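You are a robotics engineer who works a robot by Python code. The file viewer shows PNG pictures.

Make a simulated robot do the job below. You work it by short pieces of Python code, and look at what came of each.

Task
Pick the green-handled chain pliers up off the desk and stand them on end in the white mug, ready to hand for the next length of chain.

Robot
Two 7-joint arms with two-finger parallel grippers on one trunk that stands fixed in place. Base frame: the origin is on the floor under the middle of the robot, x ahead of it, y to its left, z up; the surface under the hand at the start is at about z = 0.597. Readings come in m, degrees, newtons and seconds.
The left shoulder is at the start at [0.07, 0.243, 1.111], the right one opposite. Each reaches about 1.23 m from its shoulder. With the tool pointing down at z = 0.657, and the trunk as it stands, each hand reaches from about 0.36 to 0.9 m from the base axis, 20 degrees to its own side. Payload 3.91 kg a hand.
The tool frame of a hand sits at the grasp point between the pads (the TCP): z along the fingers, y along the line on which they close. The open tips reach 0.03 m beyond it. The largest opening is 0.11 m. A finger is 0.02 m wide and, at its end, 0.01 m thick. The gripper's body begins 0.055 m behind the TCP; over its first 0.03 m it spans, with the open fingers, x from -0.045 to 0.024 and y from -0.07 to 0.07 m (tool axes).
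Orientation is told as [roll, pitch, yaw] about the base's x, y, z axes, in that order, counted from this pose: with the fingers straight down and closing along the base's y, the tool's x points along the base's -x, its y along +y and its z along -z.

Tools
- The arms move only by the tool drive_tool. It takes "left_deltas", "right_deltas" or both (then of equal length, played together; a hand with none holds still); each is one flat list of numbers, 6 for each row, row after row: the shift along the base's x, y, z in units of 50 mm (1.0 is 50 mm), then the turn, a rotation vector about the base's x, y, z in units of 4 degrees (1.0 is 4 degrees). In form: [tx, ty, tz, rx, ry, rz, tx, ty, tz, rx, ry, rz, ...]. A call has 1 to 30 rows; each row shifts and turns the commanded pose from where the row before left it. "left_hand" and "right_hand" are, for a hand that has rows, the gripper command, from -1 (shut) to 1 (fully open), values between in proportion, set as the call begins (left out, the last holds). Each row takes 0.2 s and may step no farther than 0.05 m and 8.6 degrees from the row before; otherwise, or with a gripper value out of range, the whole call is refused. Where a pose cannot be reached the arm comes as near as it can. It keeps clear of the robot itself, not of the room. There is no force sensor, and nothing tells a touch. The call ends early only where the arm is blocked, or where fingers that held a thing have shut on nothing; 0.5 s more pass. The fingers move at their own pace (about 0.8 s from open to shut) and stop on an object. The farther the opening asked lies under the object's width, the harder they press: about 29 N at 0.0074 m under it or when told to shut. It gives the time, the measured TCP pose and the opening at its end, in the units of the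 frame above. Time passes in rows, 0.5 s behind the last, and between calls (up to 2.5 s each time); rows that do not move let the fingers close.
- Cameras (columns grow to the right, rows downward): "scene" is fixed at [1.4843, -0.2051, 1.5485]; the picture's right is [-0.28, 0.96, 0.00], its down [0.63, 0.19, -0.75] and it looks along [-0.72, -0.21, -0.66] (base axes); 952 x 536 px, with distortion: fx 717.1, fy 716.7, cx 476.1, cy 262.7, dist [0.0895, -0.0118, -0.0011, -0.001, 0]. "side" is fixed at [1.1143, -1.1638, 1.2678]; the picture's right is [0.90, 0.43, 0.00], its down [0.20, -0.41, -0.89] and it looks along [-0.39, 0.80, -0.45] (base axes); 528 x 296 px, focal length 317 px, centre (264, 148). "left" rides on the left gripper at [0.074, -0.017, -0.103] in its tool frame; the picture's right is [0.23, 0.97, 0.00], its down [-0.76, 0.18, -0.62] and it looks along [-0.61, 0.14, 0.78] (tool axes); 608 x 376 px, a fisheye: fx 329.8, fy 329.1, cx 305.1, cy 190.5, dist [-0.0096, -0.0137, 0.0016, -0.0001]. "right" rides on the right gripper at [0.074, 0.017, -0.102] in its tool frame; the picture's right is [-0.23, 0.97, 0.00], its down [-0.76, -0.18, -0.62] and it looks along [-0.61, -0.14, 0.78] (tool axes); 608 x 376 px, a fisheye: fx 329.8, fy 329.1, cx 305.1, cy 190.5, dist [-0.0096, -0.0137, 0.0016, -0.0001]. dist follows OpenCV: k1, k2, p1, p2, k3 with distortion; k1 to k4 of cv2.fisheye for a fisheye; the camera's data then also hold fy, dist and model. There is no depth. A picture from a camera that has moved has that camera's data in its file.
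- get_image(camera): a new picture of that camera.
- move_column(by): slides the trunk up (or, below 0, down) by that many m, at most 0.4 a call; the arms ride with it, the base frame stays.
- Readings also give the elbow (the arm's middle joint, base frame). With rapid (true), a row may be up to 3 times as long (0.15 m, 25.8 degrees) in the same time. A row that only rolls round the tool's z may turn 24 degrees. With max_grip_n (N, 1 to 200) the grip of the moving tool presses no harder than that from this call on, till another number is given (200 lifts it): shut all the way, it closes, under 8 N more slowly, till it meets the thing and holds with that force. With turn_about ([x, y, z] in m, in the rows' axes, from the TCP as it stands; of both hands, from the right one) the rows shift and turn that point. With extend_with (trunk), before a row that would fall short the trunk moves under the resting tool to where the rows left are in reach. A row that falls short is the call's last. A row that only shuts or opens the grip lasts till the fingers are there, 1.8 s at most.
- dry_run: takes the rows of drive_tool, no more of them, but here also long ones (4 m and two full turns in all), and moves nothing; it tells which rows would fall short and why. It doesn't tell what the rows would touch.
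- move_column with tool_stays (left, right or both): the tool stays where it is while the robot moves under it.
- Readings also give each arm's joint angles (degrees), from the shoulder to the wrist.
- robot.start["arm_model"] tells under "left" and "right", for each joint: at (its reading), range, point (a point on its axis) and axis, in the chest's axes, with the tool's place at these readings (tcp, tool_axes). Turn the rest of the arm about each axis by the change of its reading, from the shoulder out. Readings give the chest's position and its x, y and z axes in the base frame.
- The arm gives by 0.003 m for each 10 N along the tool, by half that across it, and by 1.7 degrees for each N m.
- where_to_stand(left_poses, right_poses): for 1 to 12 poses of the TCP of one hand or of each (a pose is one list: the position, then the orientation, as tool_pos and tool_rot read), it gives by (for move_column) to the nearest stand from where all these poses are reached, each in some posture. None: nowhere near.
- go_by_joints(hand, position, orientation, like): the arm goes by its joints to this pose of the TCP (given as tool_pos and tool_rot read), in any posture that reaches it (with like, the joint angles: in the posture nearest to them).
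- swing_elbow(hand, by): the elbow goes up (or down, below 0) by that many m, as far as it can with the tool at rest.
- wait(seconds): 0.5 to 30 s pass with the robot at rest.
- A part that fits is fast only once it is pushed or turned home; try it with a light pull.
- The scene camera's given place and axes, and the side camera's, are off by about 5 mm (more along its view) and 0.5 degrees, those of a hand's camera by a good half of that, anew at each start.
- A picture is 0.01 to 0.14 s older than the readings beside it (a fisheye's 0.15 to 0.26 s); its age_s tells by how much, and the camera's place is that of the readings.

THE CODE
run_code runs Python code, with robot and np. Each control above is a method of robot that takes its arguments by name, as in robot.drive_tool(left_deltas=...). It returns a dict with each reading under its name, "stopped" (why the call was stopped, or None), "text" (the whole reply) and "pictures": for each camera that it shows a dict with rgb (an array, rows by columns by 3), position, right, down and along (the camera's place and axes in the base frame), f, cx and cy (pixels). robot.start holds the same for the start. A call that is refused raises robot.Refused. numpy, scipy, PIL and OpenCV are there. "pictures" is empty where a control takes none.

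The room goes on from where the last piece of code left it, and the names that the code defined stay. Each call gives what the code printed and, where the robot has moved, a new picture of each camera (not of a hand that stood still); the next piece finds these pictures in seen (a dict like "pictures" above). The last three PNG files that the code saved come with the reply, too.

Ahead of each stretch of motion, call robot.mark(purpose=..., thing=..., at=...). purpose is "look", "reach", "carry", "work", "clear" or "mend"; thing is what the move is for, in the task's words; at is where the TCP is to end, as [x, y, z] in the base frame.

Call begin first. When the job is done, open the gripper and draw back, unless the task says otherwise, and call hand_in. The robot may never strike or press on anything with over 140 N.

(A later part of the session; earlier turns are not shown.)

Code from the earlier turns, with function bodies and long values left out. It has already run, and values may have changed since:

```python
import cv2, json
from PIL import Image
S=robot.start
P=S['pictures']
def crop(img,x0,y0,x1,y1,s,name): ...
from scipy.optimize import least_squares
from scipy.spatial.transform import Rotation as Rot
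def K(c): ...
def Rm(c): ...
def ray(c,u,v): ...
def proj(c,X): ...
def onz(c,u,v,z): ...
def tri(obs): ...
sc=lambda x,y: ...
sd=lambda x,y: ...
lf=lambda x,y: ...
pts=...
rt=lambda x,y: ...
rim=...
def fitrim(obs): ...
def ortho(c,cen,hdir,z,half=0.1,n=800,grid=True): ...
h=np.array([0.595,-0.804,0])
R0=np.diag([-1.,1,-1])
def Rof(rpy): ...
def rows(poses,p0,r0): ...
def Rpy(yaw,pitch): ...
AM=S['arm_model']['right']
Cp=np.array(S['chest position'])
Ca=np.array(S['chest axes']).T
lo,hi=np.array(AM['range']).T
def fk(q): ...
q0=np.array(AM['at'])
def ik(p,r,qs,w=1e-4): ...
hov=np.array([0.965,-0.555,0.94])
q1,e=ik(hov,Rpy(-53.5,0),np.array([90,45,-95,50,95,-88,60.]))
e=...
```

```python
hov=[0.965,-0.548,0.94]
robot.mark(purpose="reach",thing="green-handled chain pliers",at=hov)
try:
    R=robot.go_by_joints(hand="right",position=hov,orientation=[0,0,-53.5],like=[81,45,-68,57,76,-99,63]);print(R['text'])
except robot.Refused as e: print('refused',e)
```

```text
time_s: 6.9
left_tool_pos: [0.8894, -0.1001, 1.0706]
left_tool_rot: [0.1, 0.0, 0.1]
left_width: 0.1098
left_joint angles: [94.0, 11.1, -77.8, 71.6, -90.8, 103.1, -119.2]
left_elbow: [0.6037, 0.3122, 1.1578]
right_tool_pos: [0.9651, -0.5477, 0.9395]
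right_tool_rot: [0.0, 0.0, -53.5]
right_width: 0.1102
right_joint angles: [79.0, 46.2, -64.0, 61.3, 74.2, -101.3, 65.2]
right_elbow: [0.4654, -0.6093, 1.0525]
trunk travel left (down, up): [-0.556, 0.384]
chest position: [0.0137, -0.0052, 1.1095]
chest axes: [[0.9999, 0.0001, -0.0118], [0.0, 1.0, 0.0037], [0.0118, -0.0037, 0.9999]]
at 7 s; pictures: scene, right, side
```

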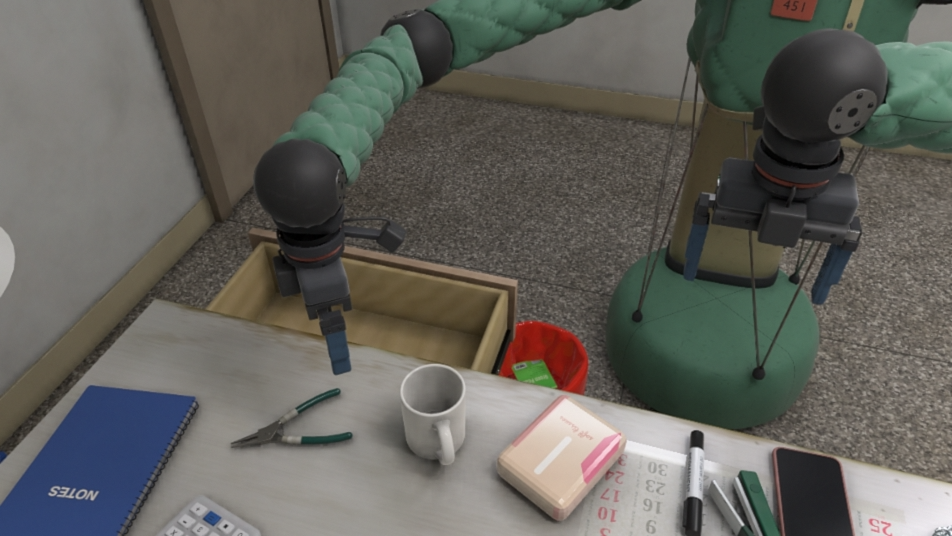

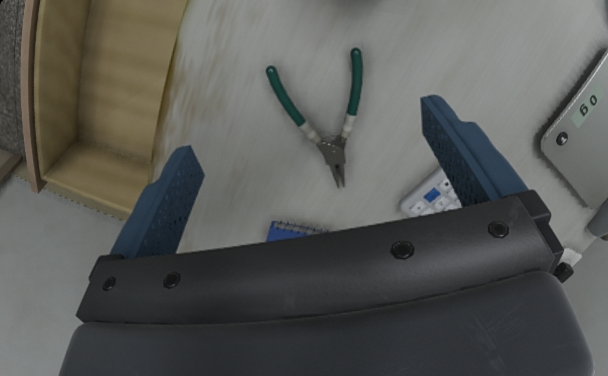

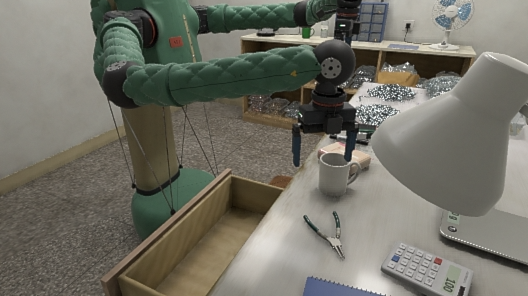

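```python
P1=dict(seen);R1=R
def cur(R): return np.array(R['right_tool_pos']),Rof(R['right_tool_rot'])
p0,r0=cur(R)
for yw in (-90,-110,-125):
    path=[((0.977,-0.55,0.79),Rpy(-53.5,0)),((0.977,-0.55,0.87),Rpy(-53.5,0)),((0.96,-0.44,1.01),Rpy(yw,83)),((0.96,-0.44,0.89),Rpy(yw,83))]
    print(yw,robot.dry_run(right_deltas=rows(path,p0,r0))['text'])
def tipcorners(R,side='right'):
    p=np.array(R[side+'_tool_pos']);M=Rof(R[side+'_tool_rot']).as_matrix()@R0;w=R[side+'_width']/2
    return np.array([p+M@np.array([x,s*y,0.03]) for s in(-1,1) for x,y in((-.01,w),(.01,w),(.01,w+.01),(-.01,w+.01))])
def cropov(c,x0,y0,x1,y1,s,X=None):
    im=cv2.resize(np.ascontiguousarray(c['rgb'][y0:y1,x0:x1]),None,fx=s,fy=s,interpolation=cv2.INTER_CUBIC)
    if X is not None:
        for u,v in proj(c,X): cv2.circle(im,(int((u-x0+.5)*s),int((v-y0+.5)*s)),2,(255,0,0),-1)
    return im
Image.fromarray(cropov(P1['right'],150,30,470,200,5,tipcorners(R))).save('a.png')
Image.fromarray(np.hstack([cropov(P1['scene'],300,310,380,390,8,tipcorners(R)),cropov(P1['side'],280,110,360,190,8,tipcorners(R))])).save('b.png')
Image.fromarray(np.vstack([np.hstack([cropov(P['scene'],310,50,430,100,7,tipcorners(S)),cropov(P['side'],120,60,200,110,7,tipcorners(S))]),cropov(P['scene'],660,250,860,320,7,tipcorners(S,'left'))])).save('c.png')
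```

```text
-90 every row is in reach
-110 every row is in reach
-125 every row is in reach
at 7 s; pictures: scene, side, a.png, b.png, c.png
```

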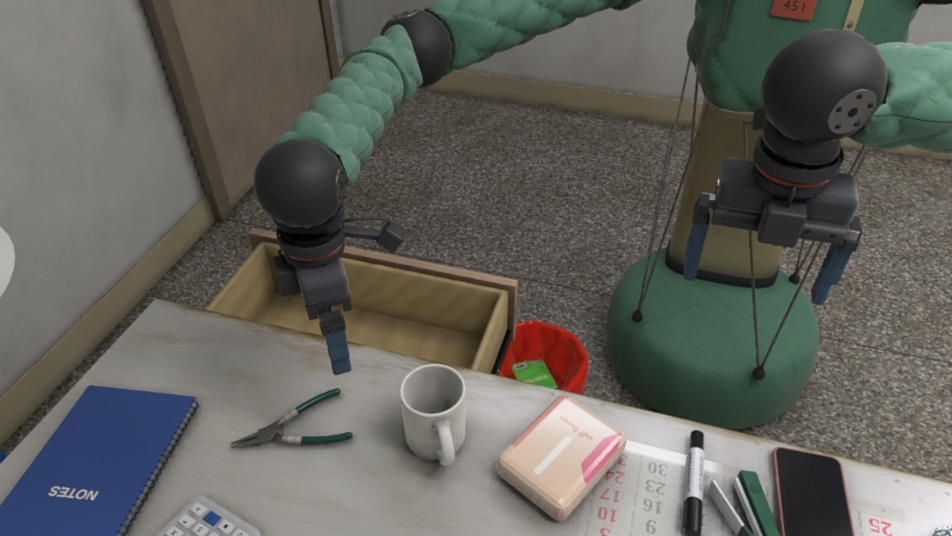

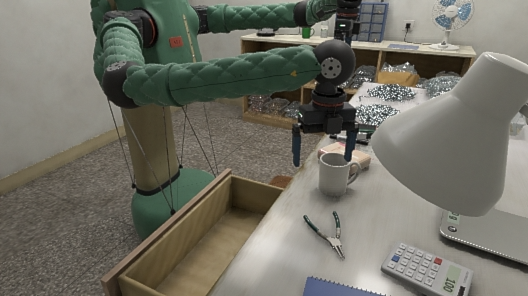

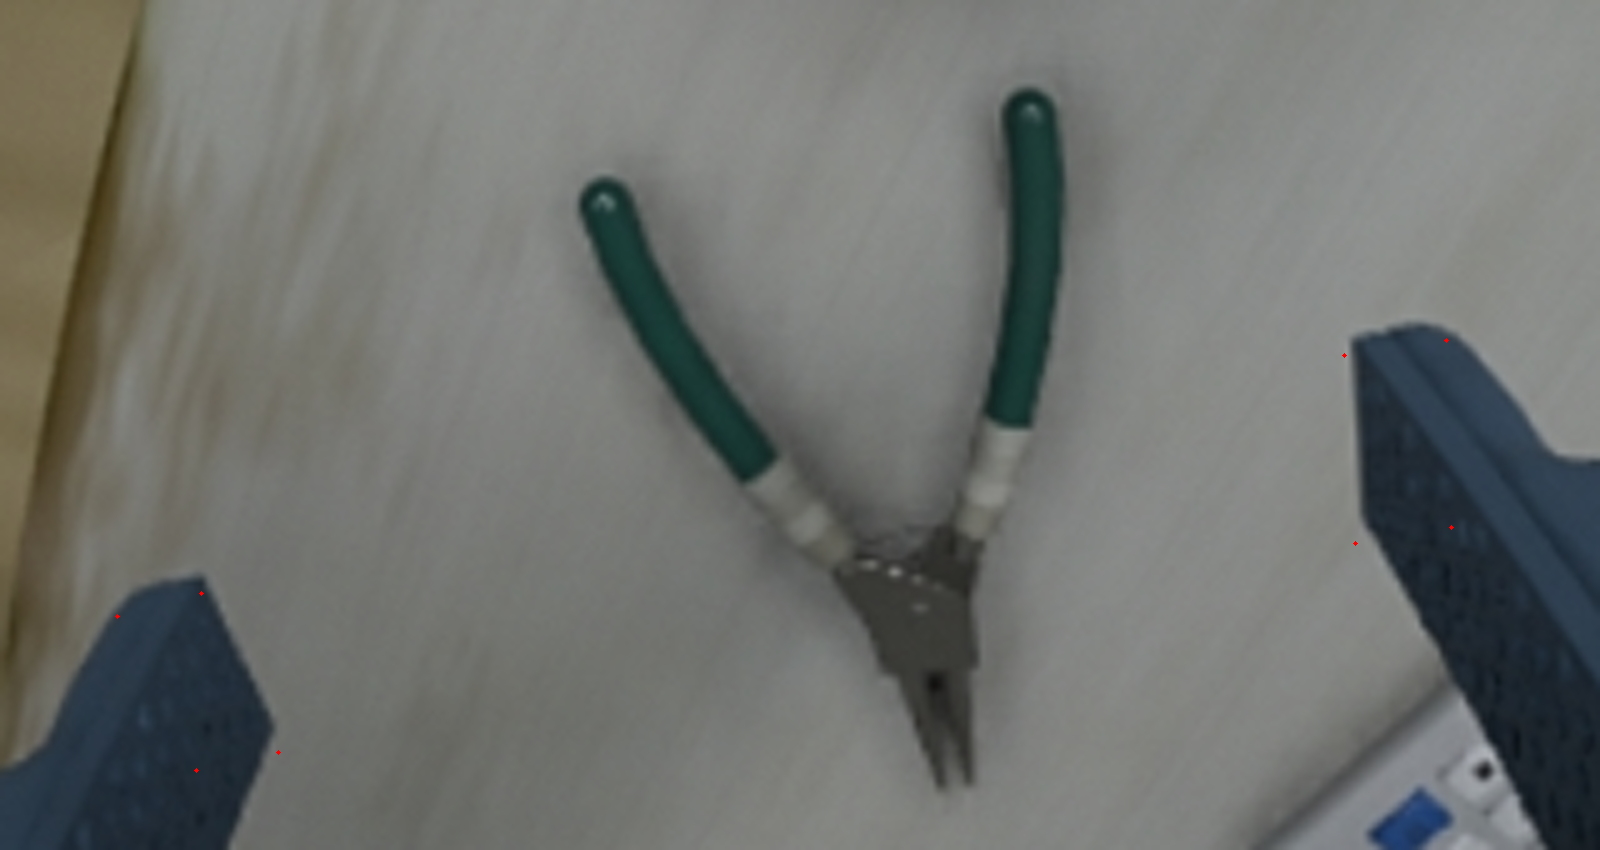

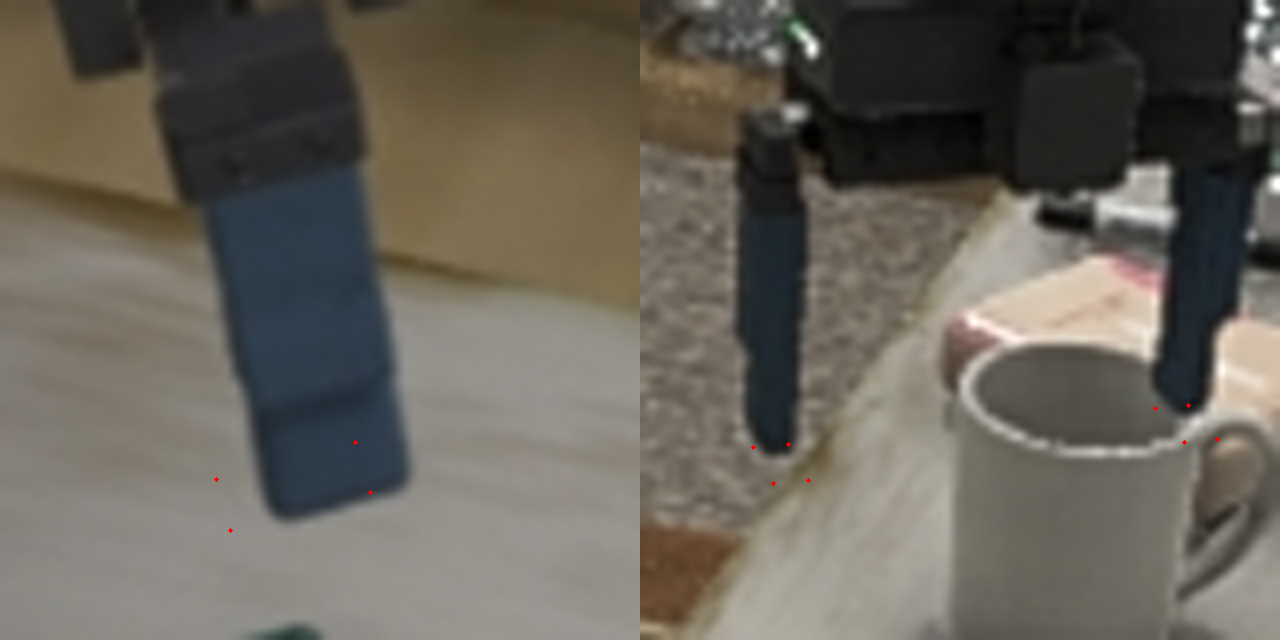

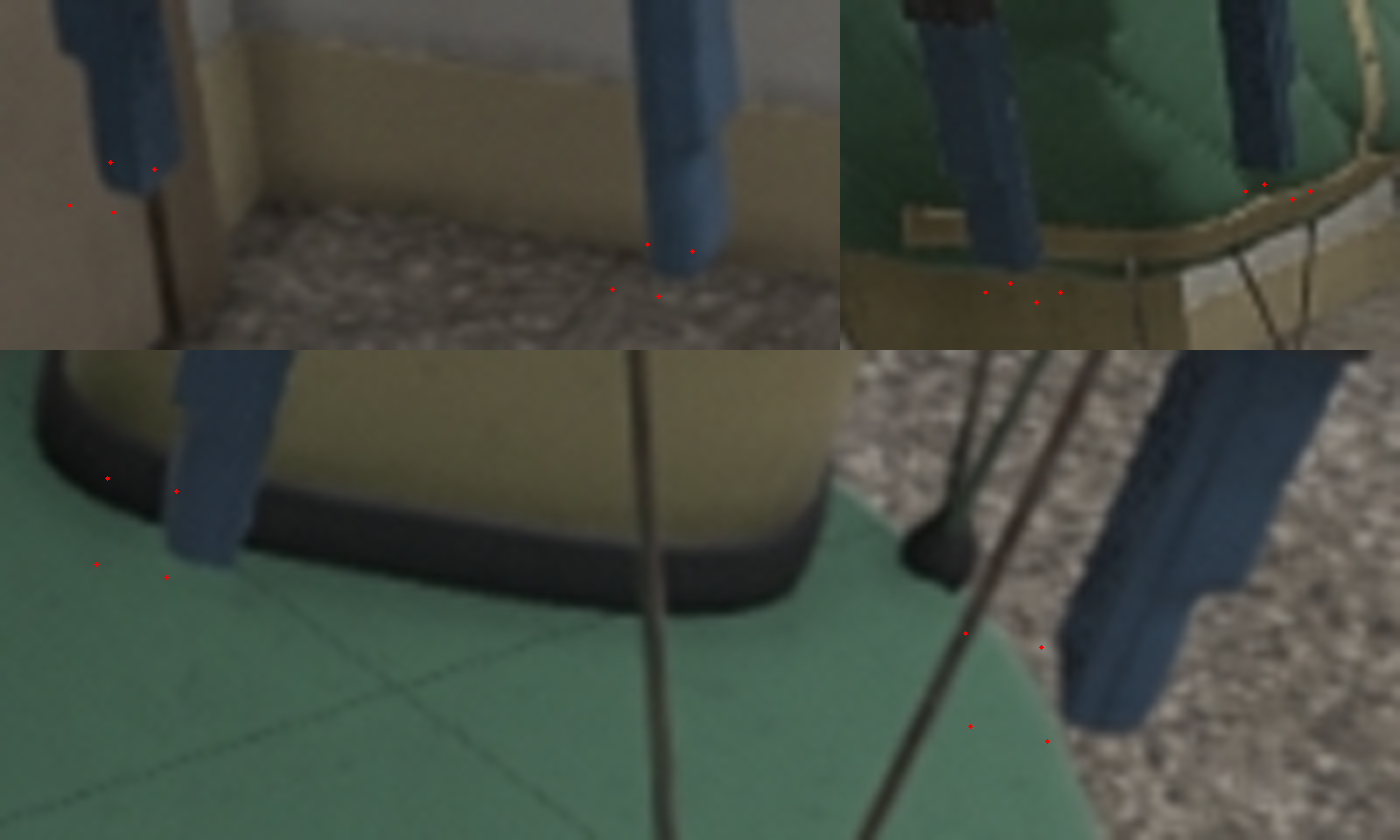

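```python
known=[]  # (name, cam, X, uv, sigma)
def addoff(n,c,X,off,s=0.7): known.append((n,c,X,proj(c,X)[0]+np.array(off),s))
T1=tipcorners(R1);T0=tipcorners(S);TL=tipcorners(S,'left')
addoff('scene',P1['scene'],T1[4:].mean(0),(43/8,-6/8))
addoff('side',P1['side'],T1[:4].mean(0),(-11/8,-25/8),.5);addoff('side',P1['side'],T1[4:].mean(0),(-5/8,-25/8),.5)
addoff('scene',P['scene'],T0[:4].mean(0),(30/7,-13/7));addoff('scene',P['scene'],T0[4:].mean(0),(37/7,-14/7))
addoff('scene',P['scene'],TL[:4].mean(0),(70/7,-5/7),1.2);addoff('scene',P['scene'],TL[4:].mean(0),(95/7,-2/7),1.2)
addoff('side',P['side'],T0[:4].mean(0),(-16/7,-30/7),.5);addoff('side',P['side'],T0[4:].mean(0),(-12/7,-24/7),.5)
r1=lambda x,y:(P1['right'],150+x/5-.5,30+y/5-.5)
for i,uv in ((1,(202,575)),(0,(275,728)),(5,(1352,339)),(4,(1363,519))):
    print(proj(P1['right'],T1[i]),r1(*uv)[1:]);known.append(('right',P1['right'],T1[i],np.array(r1(*uv)[1:]),1.0))
def nm(c):
    if c['rgb'].shape[1]==952: return 'scene'
    if c['rgb'].shape[1]==528: return 'side'
    return 'left' if c is P['left'] else 'right'
obs={k:list(v) for k,v in pts.items()}
obs['hA']+=[rt(428,312),r1(606,203)];obs['hB']+=[r1(1029,114)];obs['gA']+=[r1(760,471)];obs['gB']+=[r1(1008,424)];obs['tip']+=[r1(956,786)];obs['piv']+=[r1(922,615)]
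def corr(c,x):
    d=dict(c);M=Rm(c);d['position']=c['position']+M.T@x[:3];M2=Rot.from_rotvec(x[3:]).as_matrix()@M
    d['right'],d['down'],d['along']=M2;return d
names=['scene','side','left','right']
rimobs=sum(rim.values(),[])
def BA():
    keys=list(obs);X0=np.array([tri(obs[k])[0] for k in keys])
    sig=np.array([[.004,.004,.008,.007,.007,.007]]*2+[[.002,.002,.004,.004,.004,.004]]*2)
    def f(x):
        C=dict(zip(names,x[:24].reshape(4,6)));m=x[24:28];X=x[28:].reshape(-1,3);r=list(x[:24]/sig.ravel())
        for n,c,Y,uv,s in known: r+=list((proj(corr(c,C[n]),Y)[0]-uv)/s)
        for k,Y in zip(keys,X):
            for c,u,v in obs[k]: r+=list((proj(corr(c,C[nm(c)]),Y)[0]-(u,v))/0.6)
        for c,u,v in rimobs: r.append((np.linalg.norm(onz(corr(c,C[nm(c)]),u,v,m[2])[:2]-m[:2])-m[3])/0.001)
        return np.array(r)
    s=least_squares(f,np.r_[np.zeros(24),[.967,-.416,.859,.038],X0.ravel()],x_scale=0.003)
    sd_=np.sqrt(np.diag(np.linalg.inv(s.jac.T@s.jac)))
    print('rms',np.sqrt((s.fun**2).mean()),np.abs(s.fun).max());print(s.x[:24].reshape(4,6));print('mug',s.x[24:28],sd_[24:28])
    X=dict(zip(keys,s.x[28:].reshape(-1,3)))
    for k,e in zip(keys,sd_[28:].reshape(-1,3)): print(k,X[k],e)
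    return dict(zip(names,s.x[:24].reshape(4,6))),s.x[24:28],X
C,mug,X=BA()
mid=(X['hA']+X['hB'])/2;d=X['tip']-mid;e=X['hB']-X['hA']
print(mid,np.linalg.norm(d),np.degrees(np.arctan2(d[1],d[0])),np.degrees(np.arctan2(e[1],e[0]))-90,np.linalg.norm(e))
Image.fromarray(np.hstack([ortho(corr(P1['right'],C['right']),mid[:2]+h[:2]*.07,h,mid[2]),ortho(corr(P1['scene'],C['scene']),mid[:2]+h[:2]*.07,h,mid[2])])).save('a.png')
```

```text
[[189.8798 148.2844]] (189.9, 144.5)
[[205.2622 180.0357]] (204.5, 175.1)
[[418.4854 100.6633]] (419.9, 97.3)
[[420.6566 138.2285]] (422.1, 133.3)
rms 0.60049553660891 1.6860285742238135
[[-0.0033  0.0005  0.0084  0.0009  0.0054 -0.0011]
 [ 0.0011  0.002   0.004   0.0075 -0.0029  0.0014]
 [ 0.0011 -0.0019 -0.0015 -0.0024 -0.0002 -0.001 ]
 [-0.      0.0018  0.0009  0.0007  0.0019  0.0014]]
mug [ 0.9679 -0.4219  0.8536  0.0381] [0.0006 0.0006 0.0008 0.0002]
hA [ 0.942  -0.5711  0.7647] [0.0006 0.0006 0.0011]
hB [ 1.0024 -0.5267  0.7653] [0.0006 0.0006 0.0012]
tip [ 1.056  -0.6626  0.7645] [0.0006 0.0008 0.0011]
gA [ 0.9875 -0.6088  0.7664] [0.0006 0.0007 0.0011]
gB [ 1.0257 -0.5813  0.7668] [0.0006 0.0007 0.0011]
piv [ 1.0294 -0.6261  0.7663] [0.0006 0.0008 0.0011]
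[ 0.9722 -0.5489  0.765 ] 0.14122376387973876 -53.61236074691995 -53.67206572796343 0.07495491346937443
at 7 s; pictures: a.png
```

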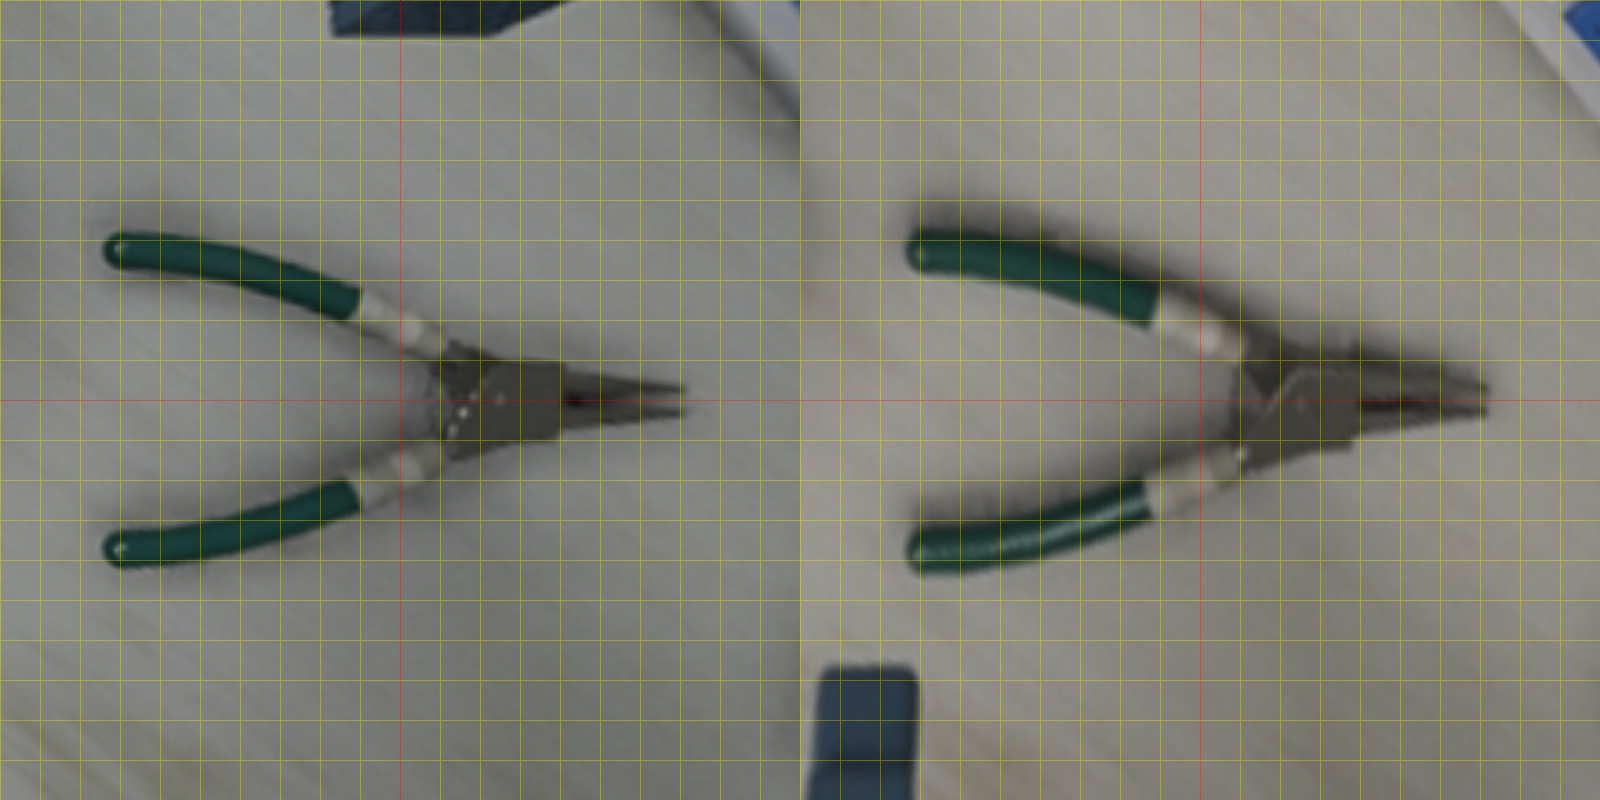

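```python
yaw=-53.6;h=np.array([np.cos(np.radians(yaw)),np.sin(np.radians(yaw)),0])
G=mid+0.010*h;G[2]=0.7912
cp,cr=np.array(hov),Rpy(-53.5,0)
def ease(n): t=np.arange(1,n+1)/n; return t*t*(3-2*t)
def go(poses,**k):
    global cp,cr,R
    R=robot.drive_tool(right_deltas=rows(poses,cp,cr),**k);cp,cr=np.array(poses[-1][0]),poses[-1][1]
    print({a:R[a] for a in R if a.startswith('right') or a=='stopped'},'cmd',cp);return R
poses=[]
for s in ease(9):
    sx=min(1,s*1.4);p=cp+(G-cp)*np.array([sx,sx,s]);poses.append((p,Rpy(yaw,0)))
robot.mark(purpose="reach",thing="green-handled chain pliers",at=G.tolist())
_=go(poses)
```

```text
{'stopped': None, 'right_tool_pos': [0.9776, -0.5578, 0.7906], 'right_tool_rot': [0.0, 0.1, -53.5], 'right_width': 0.1102, 'right_joint angles': [71.3, 43.8, -65.4, 55.5, 72.4, -91.1, 61.9], 'right_elbow': [0.4681, -0.5912, 0.9947], "right joints allow a turn about the tool's z of": [110.0, -230.0]} cmd [ 0.9781 -0.557   0.7912]
at 9 s; pictures: scene, right, side
```

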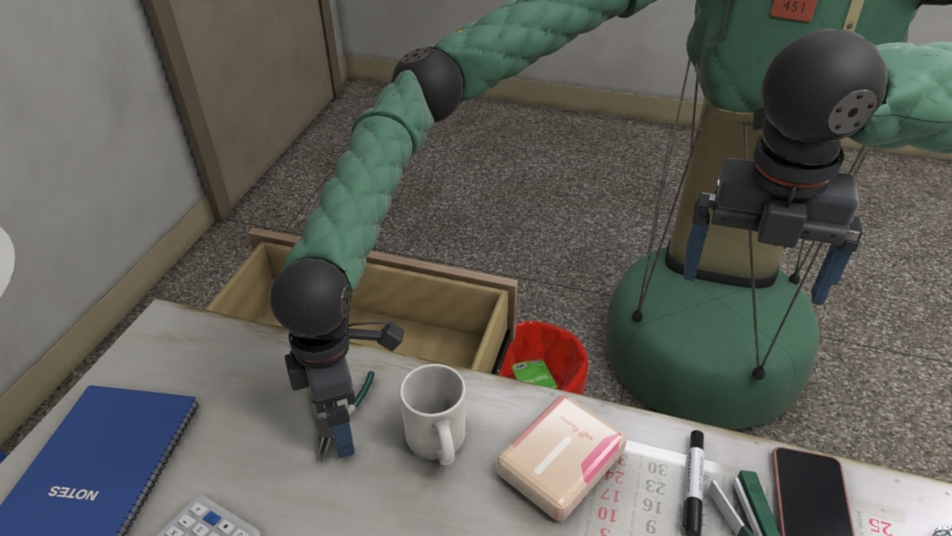

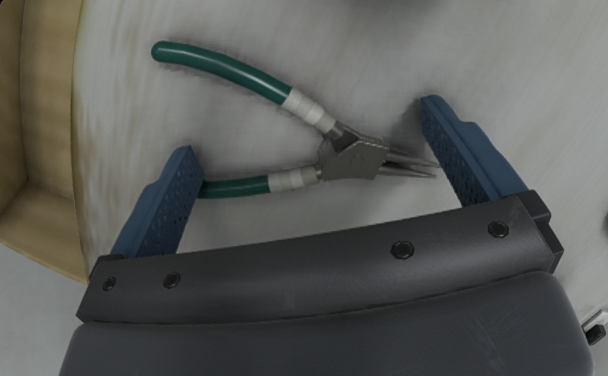

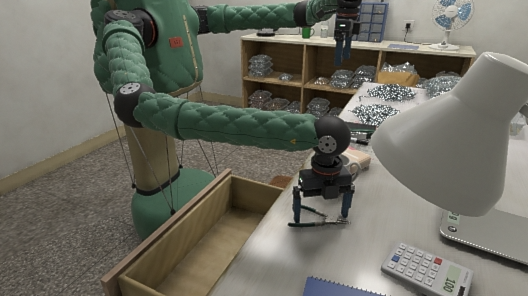

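```python
P2=dict(seen);R2=R
Q={k:robot.get_image(camera=k)['pictures'][k] for k in ('right','scene','side','left')}
print('diff',np.abs(Q['right']['rgb'].astype(int)-P2['right']['rgb']).mean())
cc=lambda D,k:corr(D[k],C[k])
Image.fromarray(cropov(cc(Q,'right'),130,20,470,220,4,tipcorners(R))).save('a.png')
Image.fromarray(np.hstack([cropov(cc(Q,'scene'),300,360,400,470,7,tipcorners(R)),cropov(cc(Q,'side'),270,130,380,240,7,tipcorners(R))])).save('b.png')
Image.fromarray(np.hstack([ortho(cc(Q,'right'),G[:2],(1,0),0.765),ortho(cc(Q,'side'),G[:2],(1,0),0.765)])).save('c.png')
```

```text
diff 7.245450727883538
at 9 s; pictures: a.png, b.png, c.png
```

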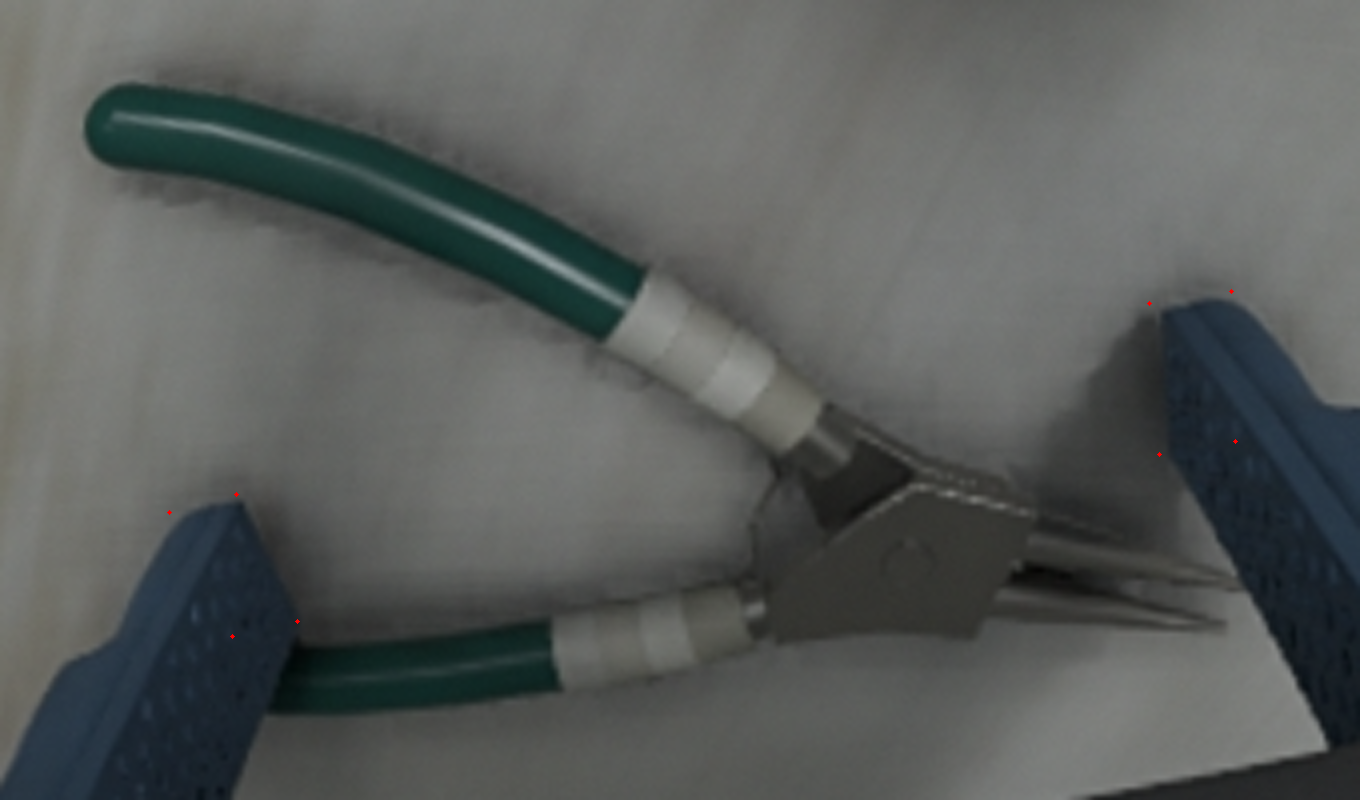

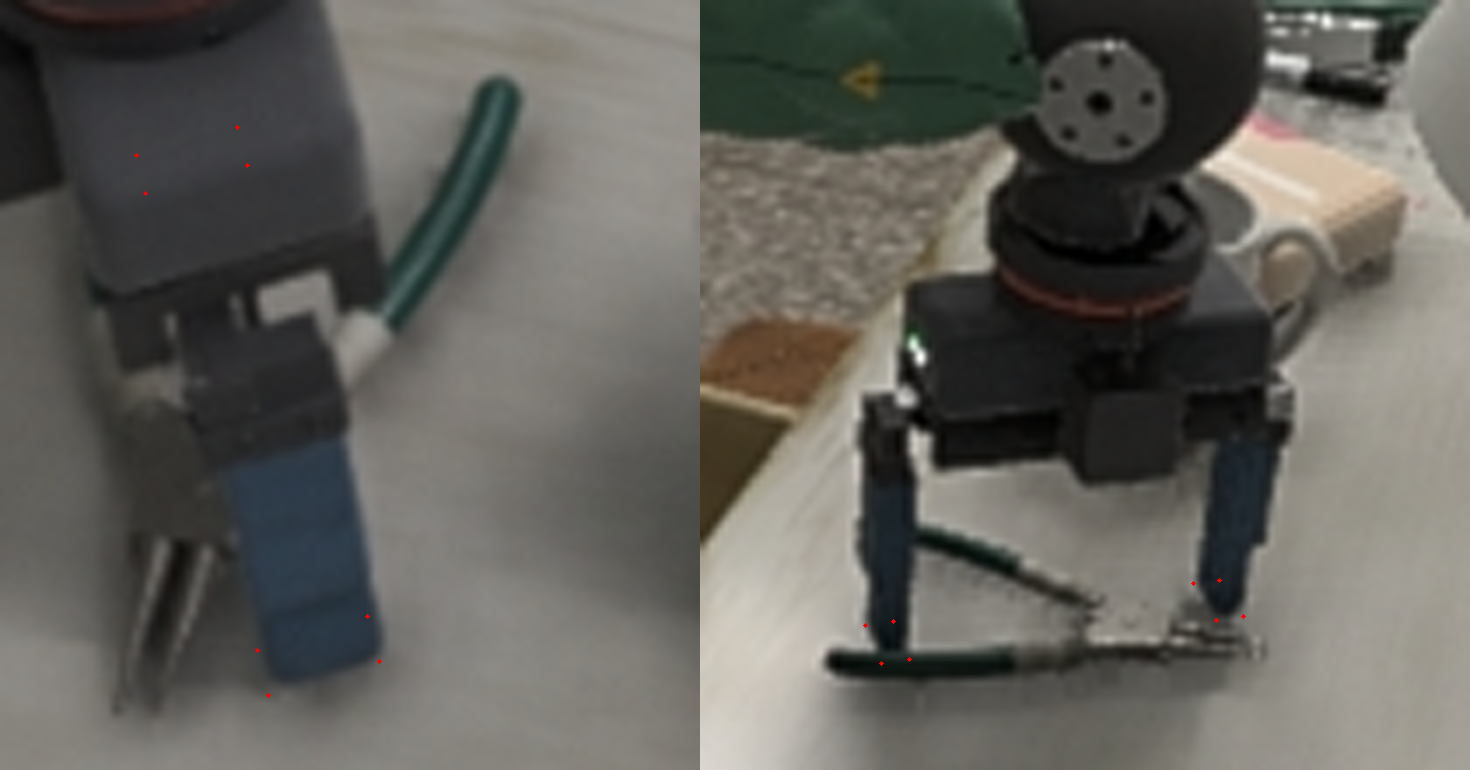

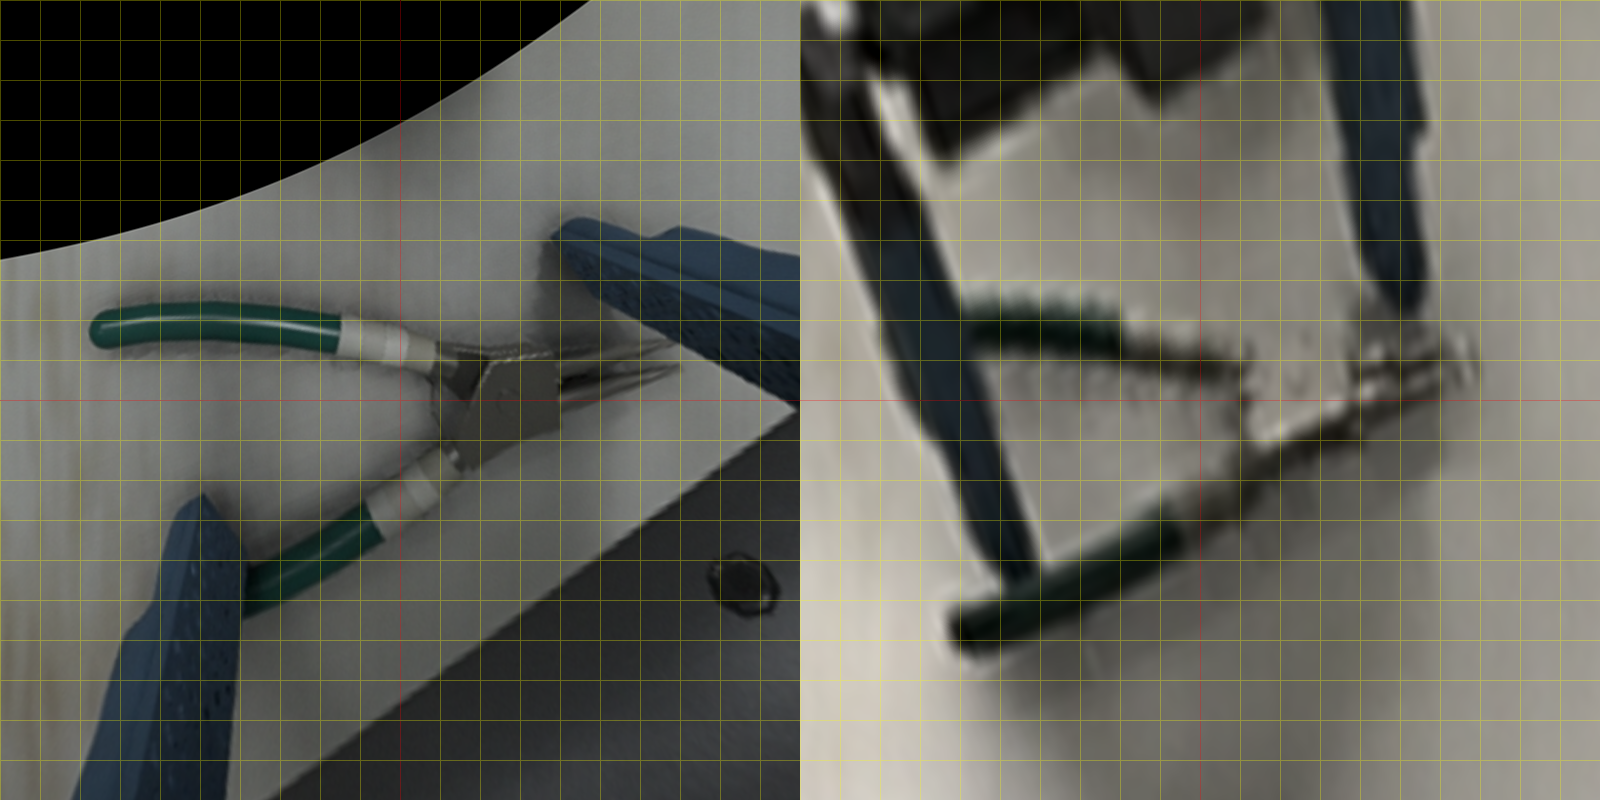

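```python
r2=lambda x,y:(Q['right'],130+x/4-.5,20+y/4-.5)
sc2=lambda x,y:(Q['scene'],300+x/7-.5,360+y/7-.5)
sd2=lambda x,y:(Q['side'],270+(x-700)/7-.5,130+y/7-.5)
obs['hB2']=[r2(124,126),sc2(498,99)]
obs['gB2']=[r2(627,303),sc2(388,325),sd2(1020,567)]
obs['gA2']=[r2(555,656),sd2(1015,659)]
obs['tip2']=[r2(1235,606),sc2(136,708),sd2(1258,648)]
T2=tipcorners(R2)
addoff('scene',Q['scene'],T2[4:].mean(0),(5/7,-5/7))
C,mug,X=BA()
ks=['hB','gB','gA','tip'];A=np.array([X[k][:2] for k in ks]);B=np.array([X[k+'2'][:2] for k in ks])
def r2d(a): return np.array([[np.cos(a),-np.sin(a)],[np.sin(a),np.cos(a)]])
s=least_squares(lambda x:((A-A.mean(0))@r2d(x[0]).T+x[1:]-B).ravel(),[1.1,*B.mean(0)]);print(np.degrees(s.x[0]),s.fun)
m0=(X['hA']+X['hB'])/2
mid2=r2d(s.x[0])@(m0[:2]-A.mean(0))+s.x[1:];yaw2=yaw+np.degrees(s.x[0]);print(mid2,yaw2)
h2=np.array([np.cos(np.radians(yaw2)),np.sin(np.radians(yaw2)),0]);G2=np.r_[mid2,0.7905]+0.010*h2;print(G2)
up=np.array([0,0,1.])
path=[(cp+.035*up,cr),(G2+.035*up,Rpy(yaw2,0)),(G2,Rpy(yaw2,0)),(G2+.06*up,Rpy(yaw2,0)),((0.93,-0.53,0.96),Rpy(-50,30)),((0.96,-0.45,1.01),Rpy(-105,83)),((0.96,-0.45,0.89),Rpy(-105,83))]
print(robot.dry_run(right_deltas=rows(path,cp,cr))['text'])
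```

```text
rms 0.8894066708151764 5.951488140374782
[[-0.0023  0.0017  0.0087 -0.0004  0.006   0.001 ]
 [ 0.0005  0.0021  0.0041  0.0069 -0.0041  0.003 ]
 [ 0.0014 -0.0015 -0.0013 -0.0021 -0.0004 -0.0015]
 [-0.0005  0.0018  0.0006 -0.0011 -0.0006  0.0001]]
mug [ 0.9681 -0.4209  0.854   0.0381] [0.0005 0.0005 0.0007 0.0002]
hA [ 0.942  -0.5703  0.7646] [0.0006 0.0006 0.001 ]
hB [ 1.0024 -0.5259  0.7654] [0.0006 0.0006 0.0012]
tip [ 1.0561 -0.6616  0.7644] [0.0006 0.0008 0.001 ]
gA [ 0.9876 -0.6079  0.7664] [0.0005 0.0007 0.0011]
gB [ 1.0258 -0.5804  0.7669] [0.0005 0.0006 0.001 ]
piv [ 1.0295 -0.6251  0.7663] [0.0006 0.0007 0.0011]
hB2 [ 0.9072 -0.536   0.7728] [0.0013 0.0012 0.003 ]
gB2 [ 0.9618 -0.5381  0.7687] [0.0003 0.0005 0.0011]
gA2 [ 0.9714 -0.5869  0.7649] [0.0004 0.0009 0.0012]
tip2 [ 1.047  -0.545   0.7653] [0.0005 0.0005 0.0008]
64.75858391542886 [-0.0036 -0.0005  0.0012 -0.0006  0.0001  0.002   0.0023 -0.0009]
[ 0.9108 -0.5733] 11.158583915428856
[ 0.9206 -0.5714  0.7905]
every row is in reach
at 9 s; pictures: scene, side
```

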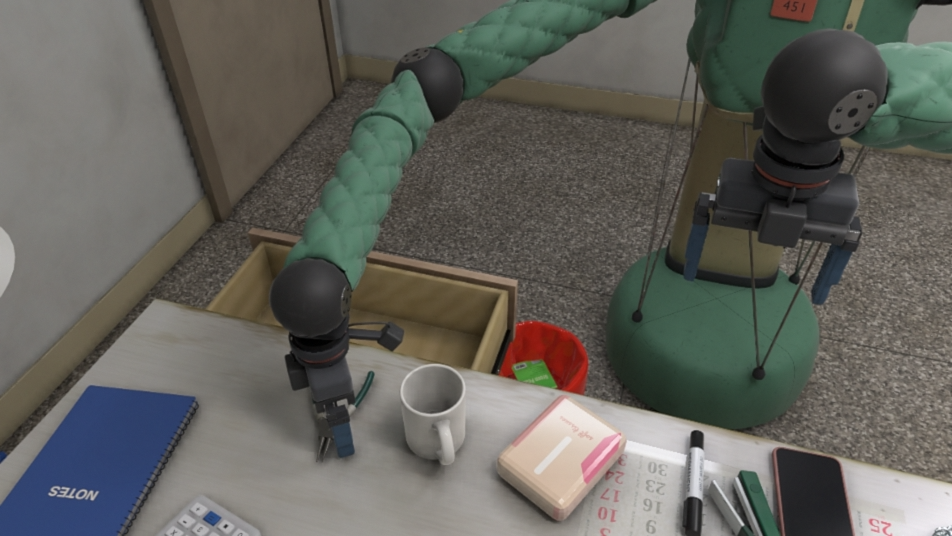

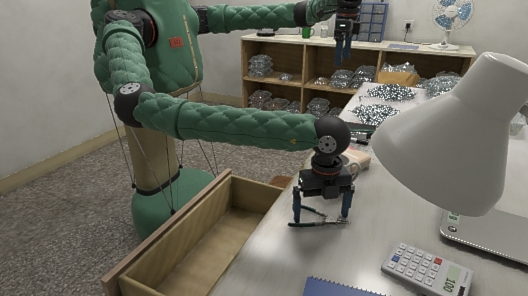

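```python
G2=np.array([0.9215,-0.5725,0.7905]);yaw2=11.5
a=cp.copy();poses=[(a+up*z,cr) for z in (0.005,0.016,0.028)]
for i,s in enumerate(ease(12)):
    p=a+(G2-a)*s;p[2]=0.826;poses.append((p,Rpy(yaw+(yaw2-yaw)*s,0)))
robot.mark(purpose="mend",thing="green-handled chain pliers",at=poses[-1][0].tolist())
_=go(poses)
Q3={k:robot.get_image(camera=k)['pictures'][k] for k in ('right','scene','side')};R3=R
h2=np.array([np.cos(np.radians(yaw2)),np.sin(np.radians(yaw2)),0])
Image.fromarray(np.hstack([ortho(cc(Q3,'right'),G2[:2]+.06*h2[:2],h2,0.765),ortho(cc(Q3,'scene'),G2[:2]+.06*h2[:2],h2,0.765)])).save('c.png')
Image.fromarray(cropov(cc(Q3,'right'),170,50,470,260,5,tipcorners(R))).save('a.png')
```

```text
{'stopped': None, 'right_tool_pos': [0.9216, -0.5725, 0.8268], 'right_tool_rot': [0.1, 0.1, 11.6], 'right_width': 0.1102, 'right_joint angles': [71.7, 52.0, -67.3, 67.8, 76.3, -92.7, 1.6], 'right_elbow': [0.4141, -0.649, 1.0122], "right joints allow a turn about the tool's z of": [170.0, -170.0]} cmd [ 0.9215 -0.5725  0.826 ]
at 12 s; pictures: scene, right, side, c.png, a.png
```

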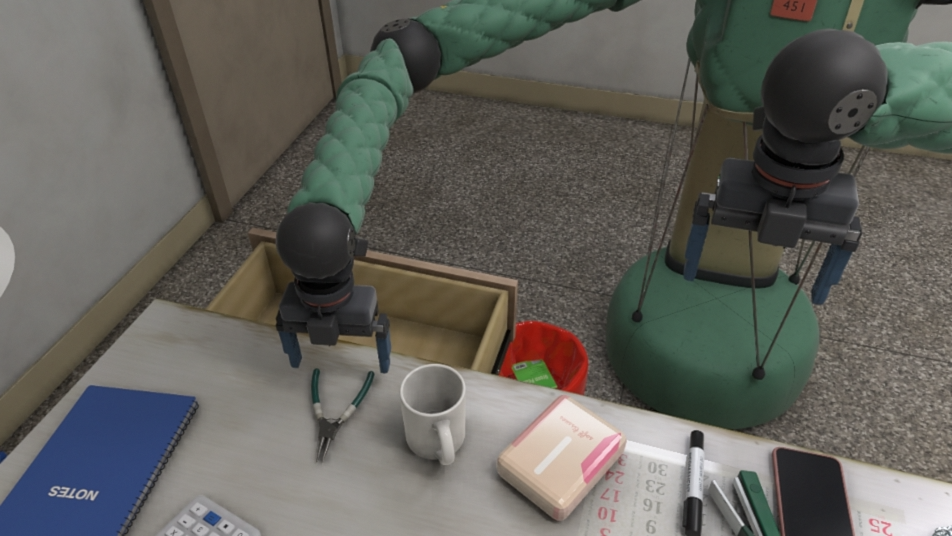

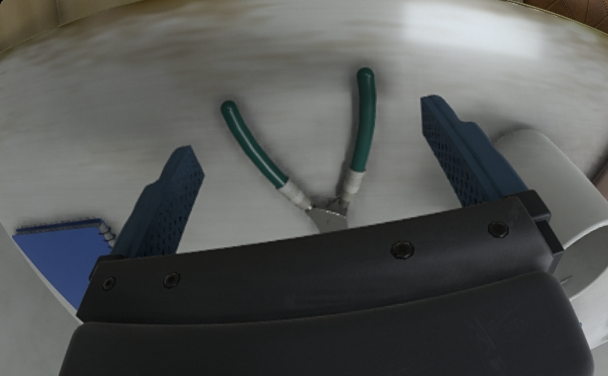

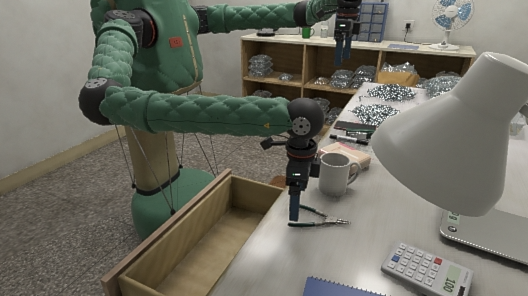

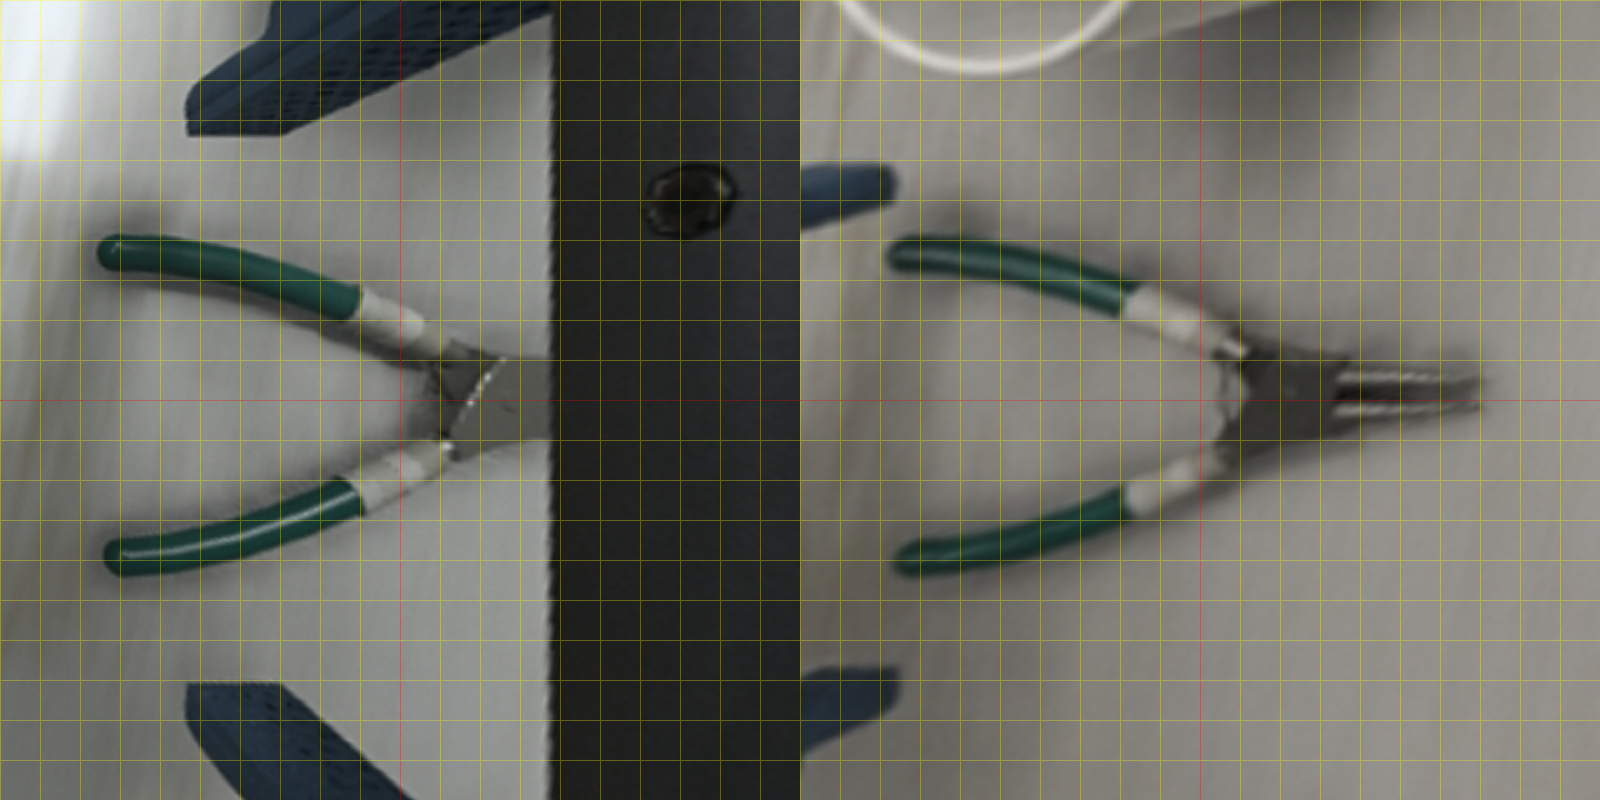

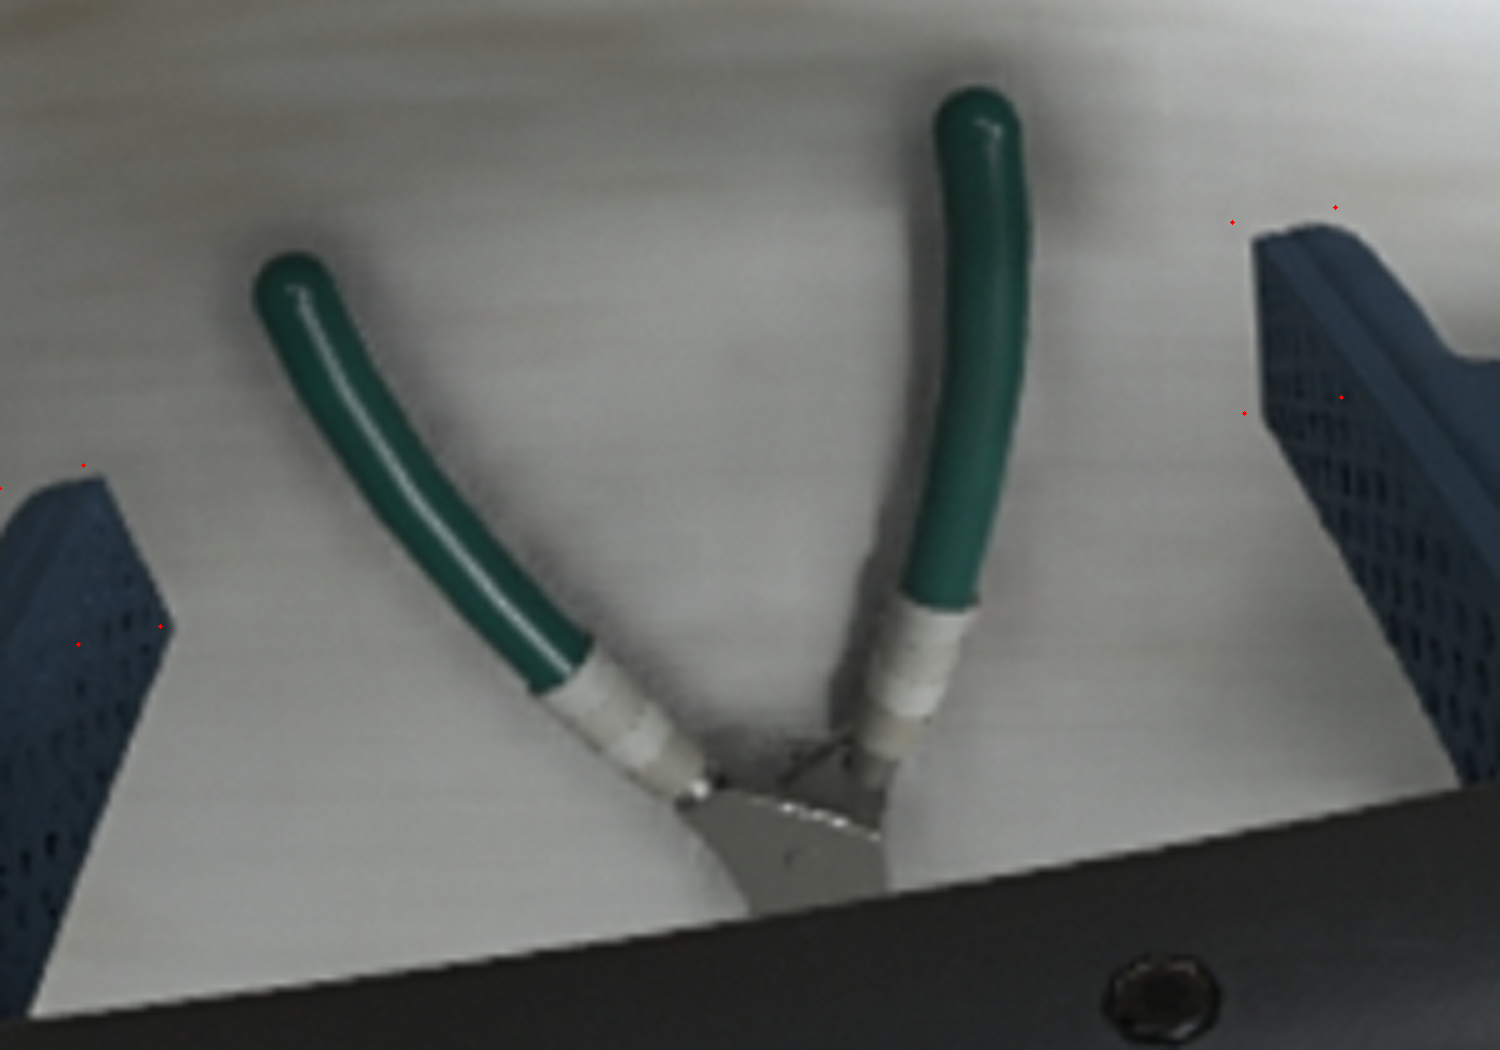

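```python
yaw2=12.5;h2=np.array([np.cos(np.radians(yaw2)),np.sin(np.radians(yaw2)),0]);l2=np.array([-h2[1],h2[0],0])
G2=np.array([0.9215,-0.5725,0.7912])-0.001*l2-0.0015*h2
a=cp.copy()
robot.mark(purpose="reach",thing="green-handled chain pliers",at=G2.tolist())
_=go([(a+(G2-a)*s,Rpy(11.5+s,0)) for s in ease(5)])
```

```text
{'stopped': None, 'right_tool_pos': [0.9199, -0.573, 0.7907], 'right_tool_rot': [0.0, 0.0, 12.4], 'right_width': 0.1102, 'right_joint angles': [70.3, 51.9, -68.8, 67.2, 76.6, -89.8, 0.6], 'right_elbow': [0.416, -0.6472, 0.9989], "right joints allow a turn about the tool's z of": [170.0, -170.0]} cmd [ 0.9203 -0.5738  0.7912]
at 14 s; pictures: scene, right, side
```

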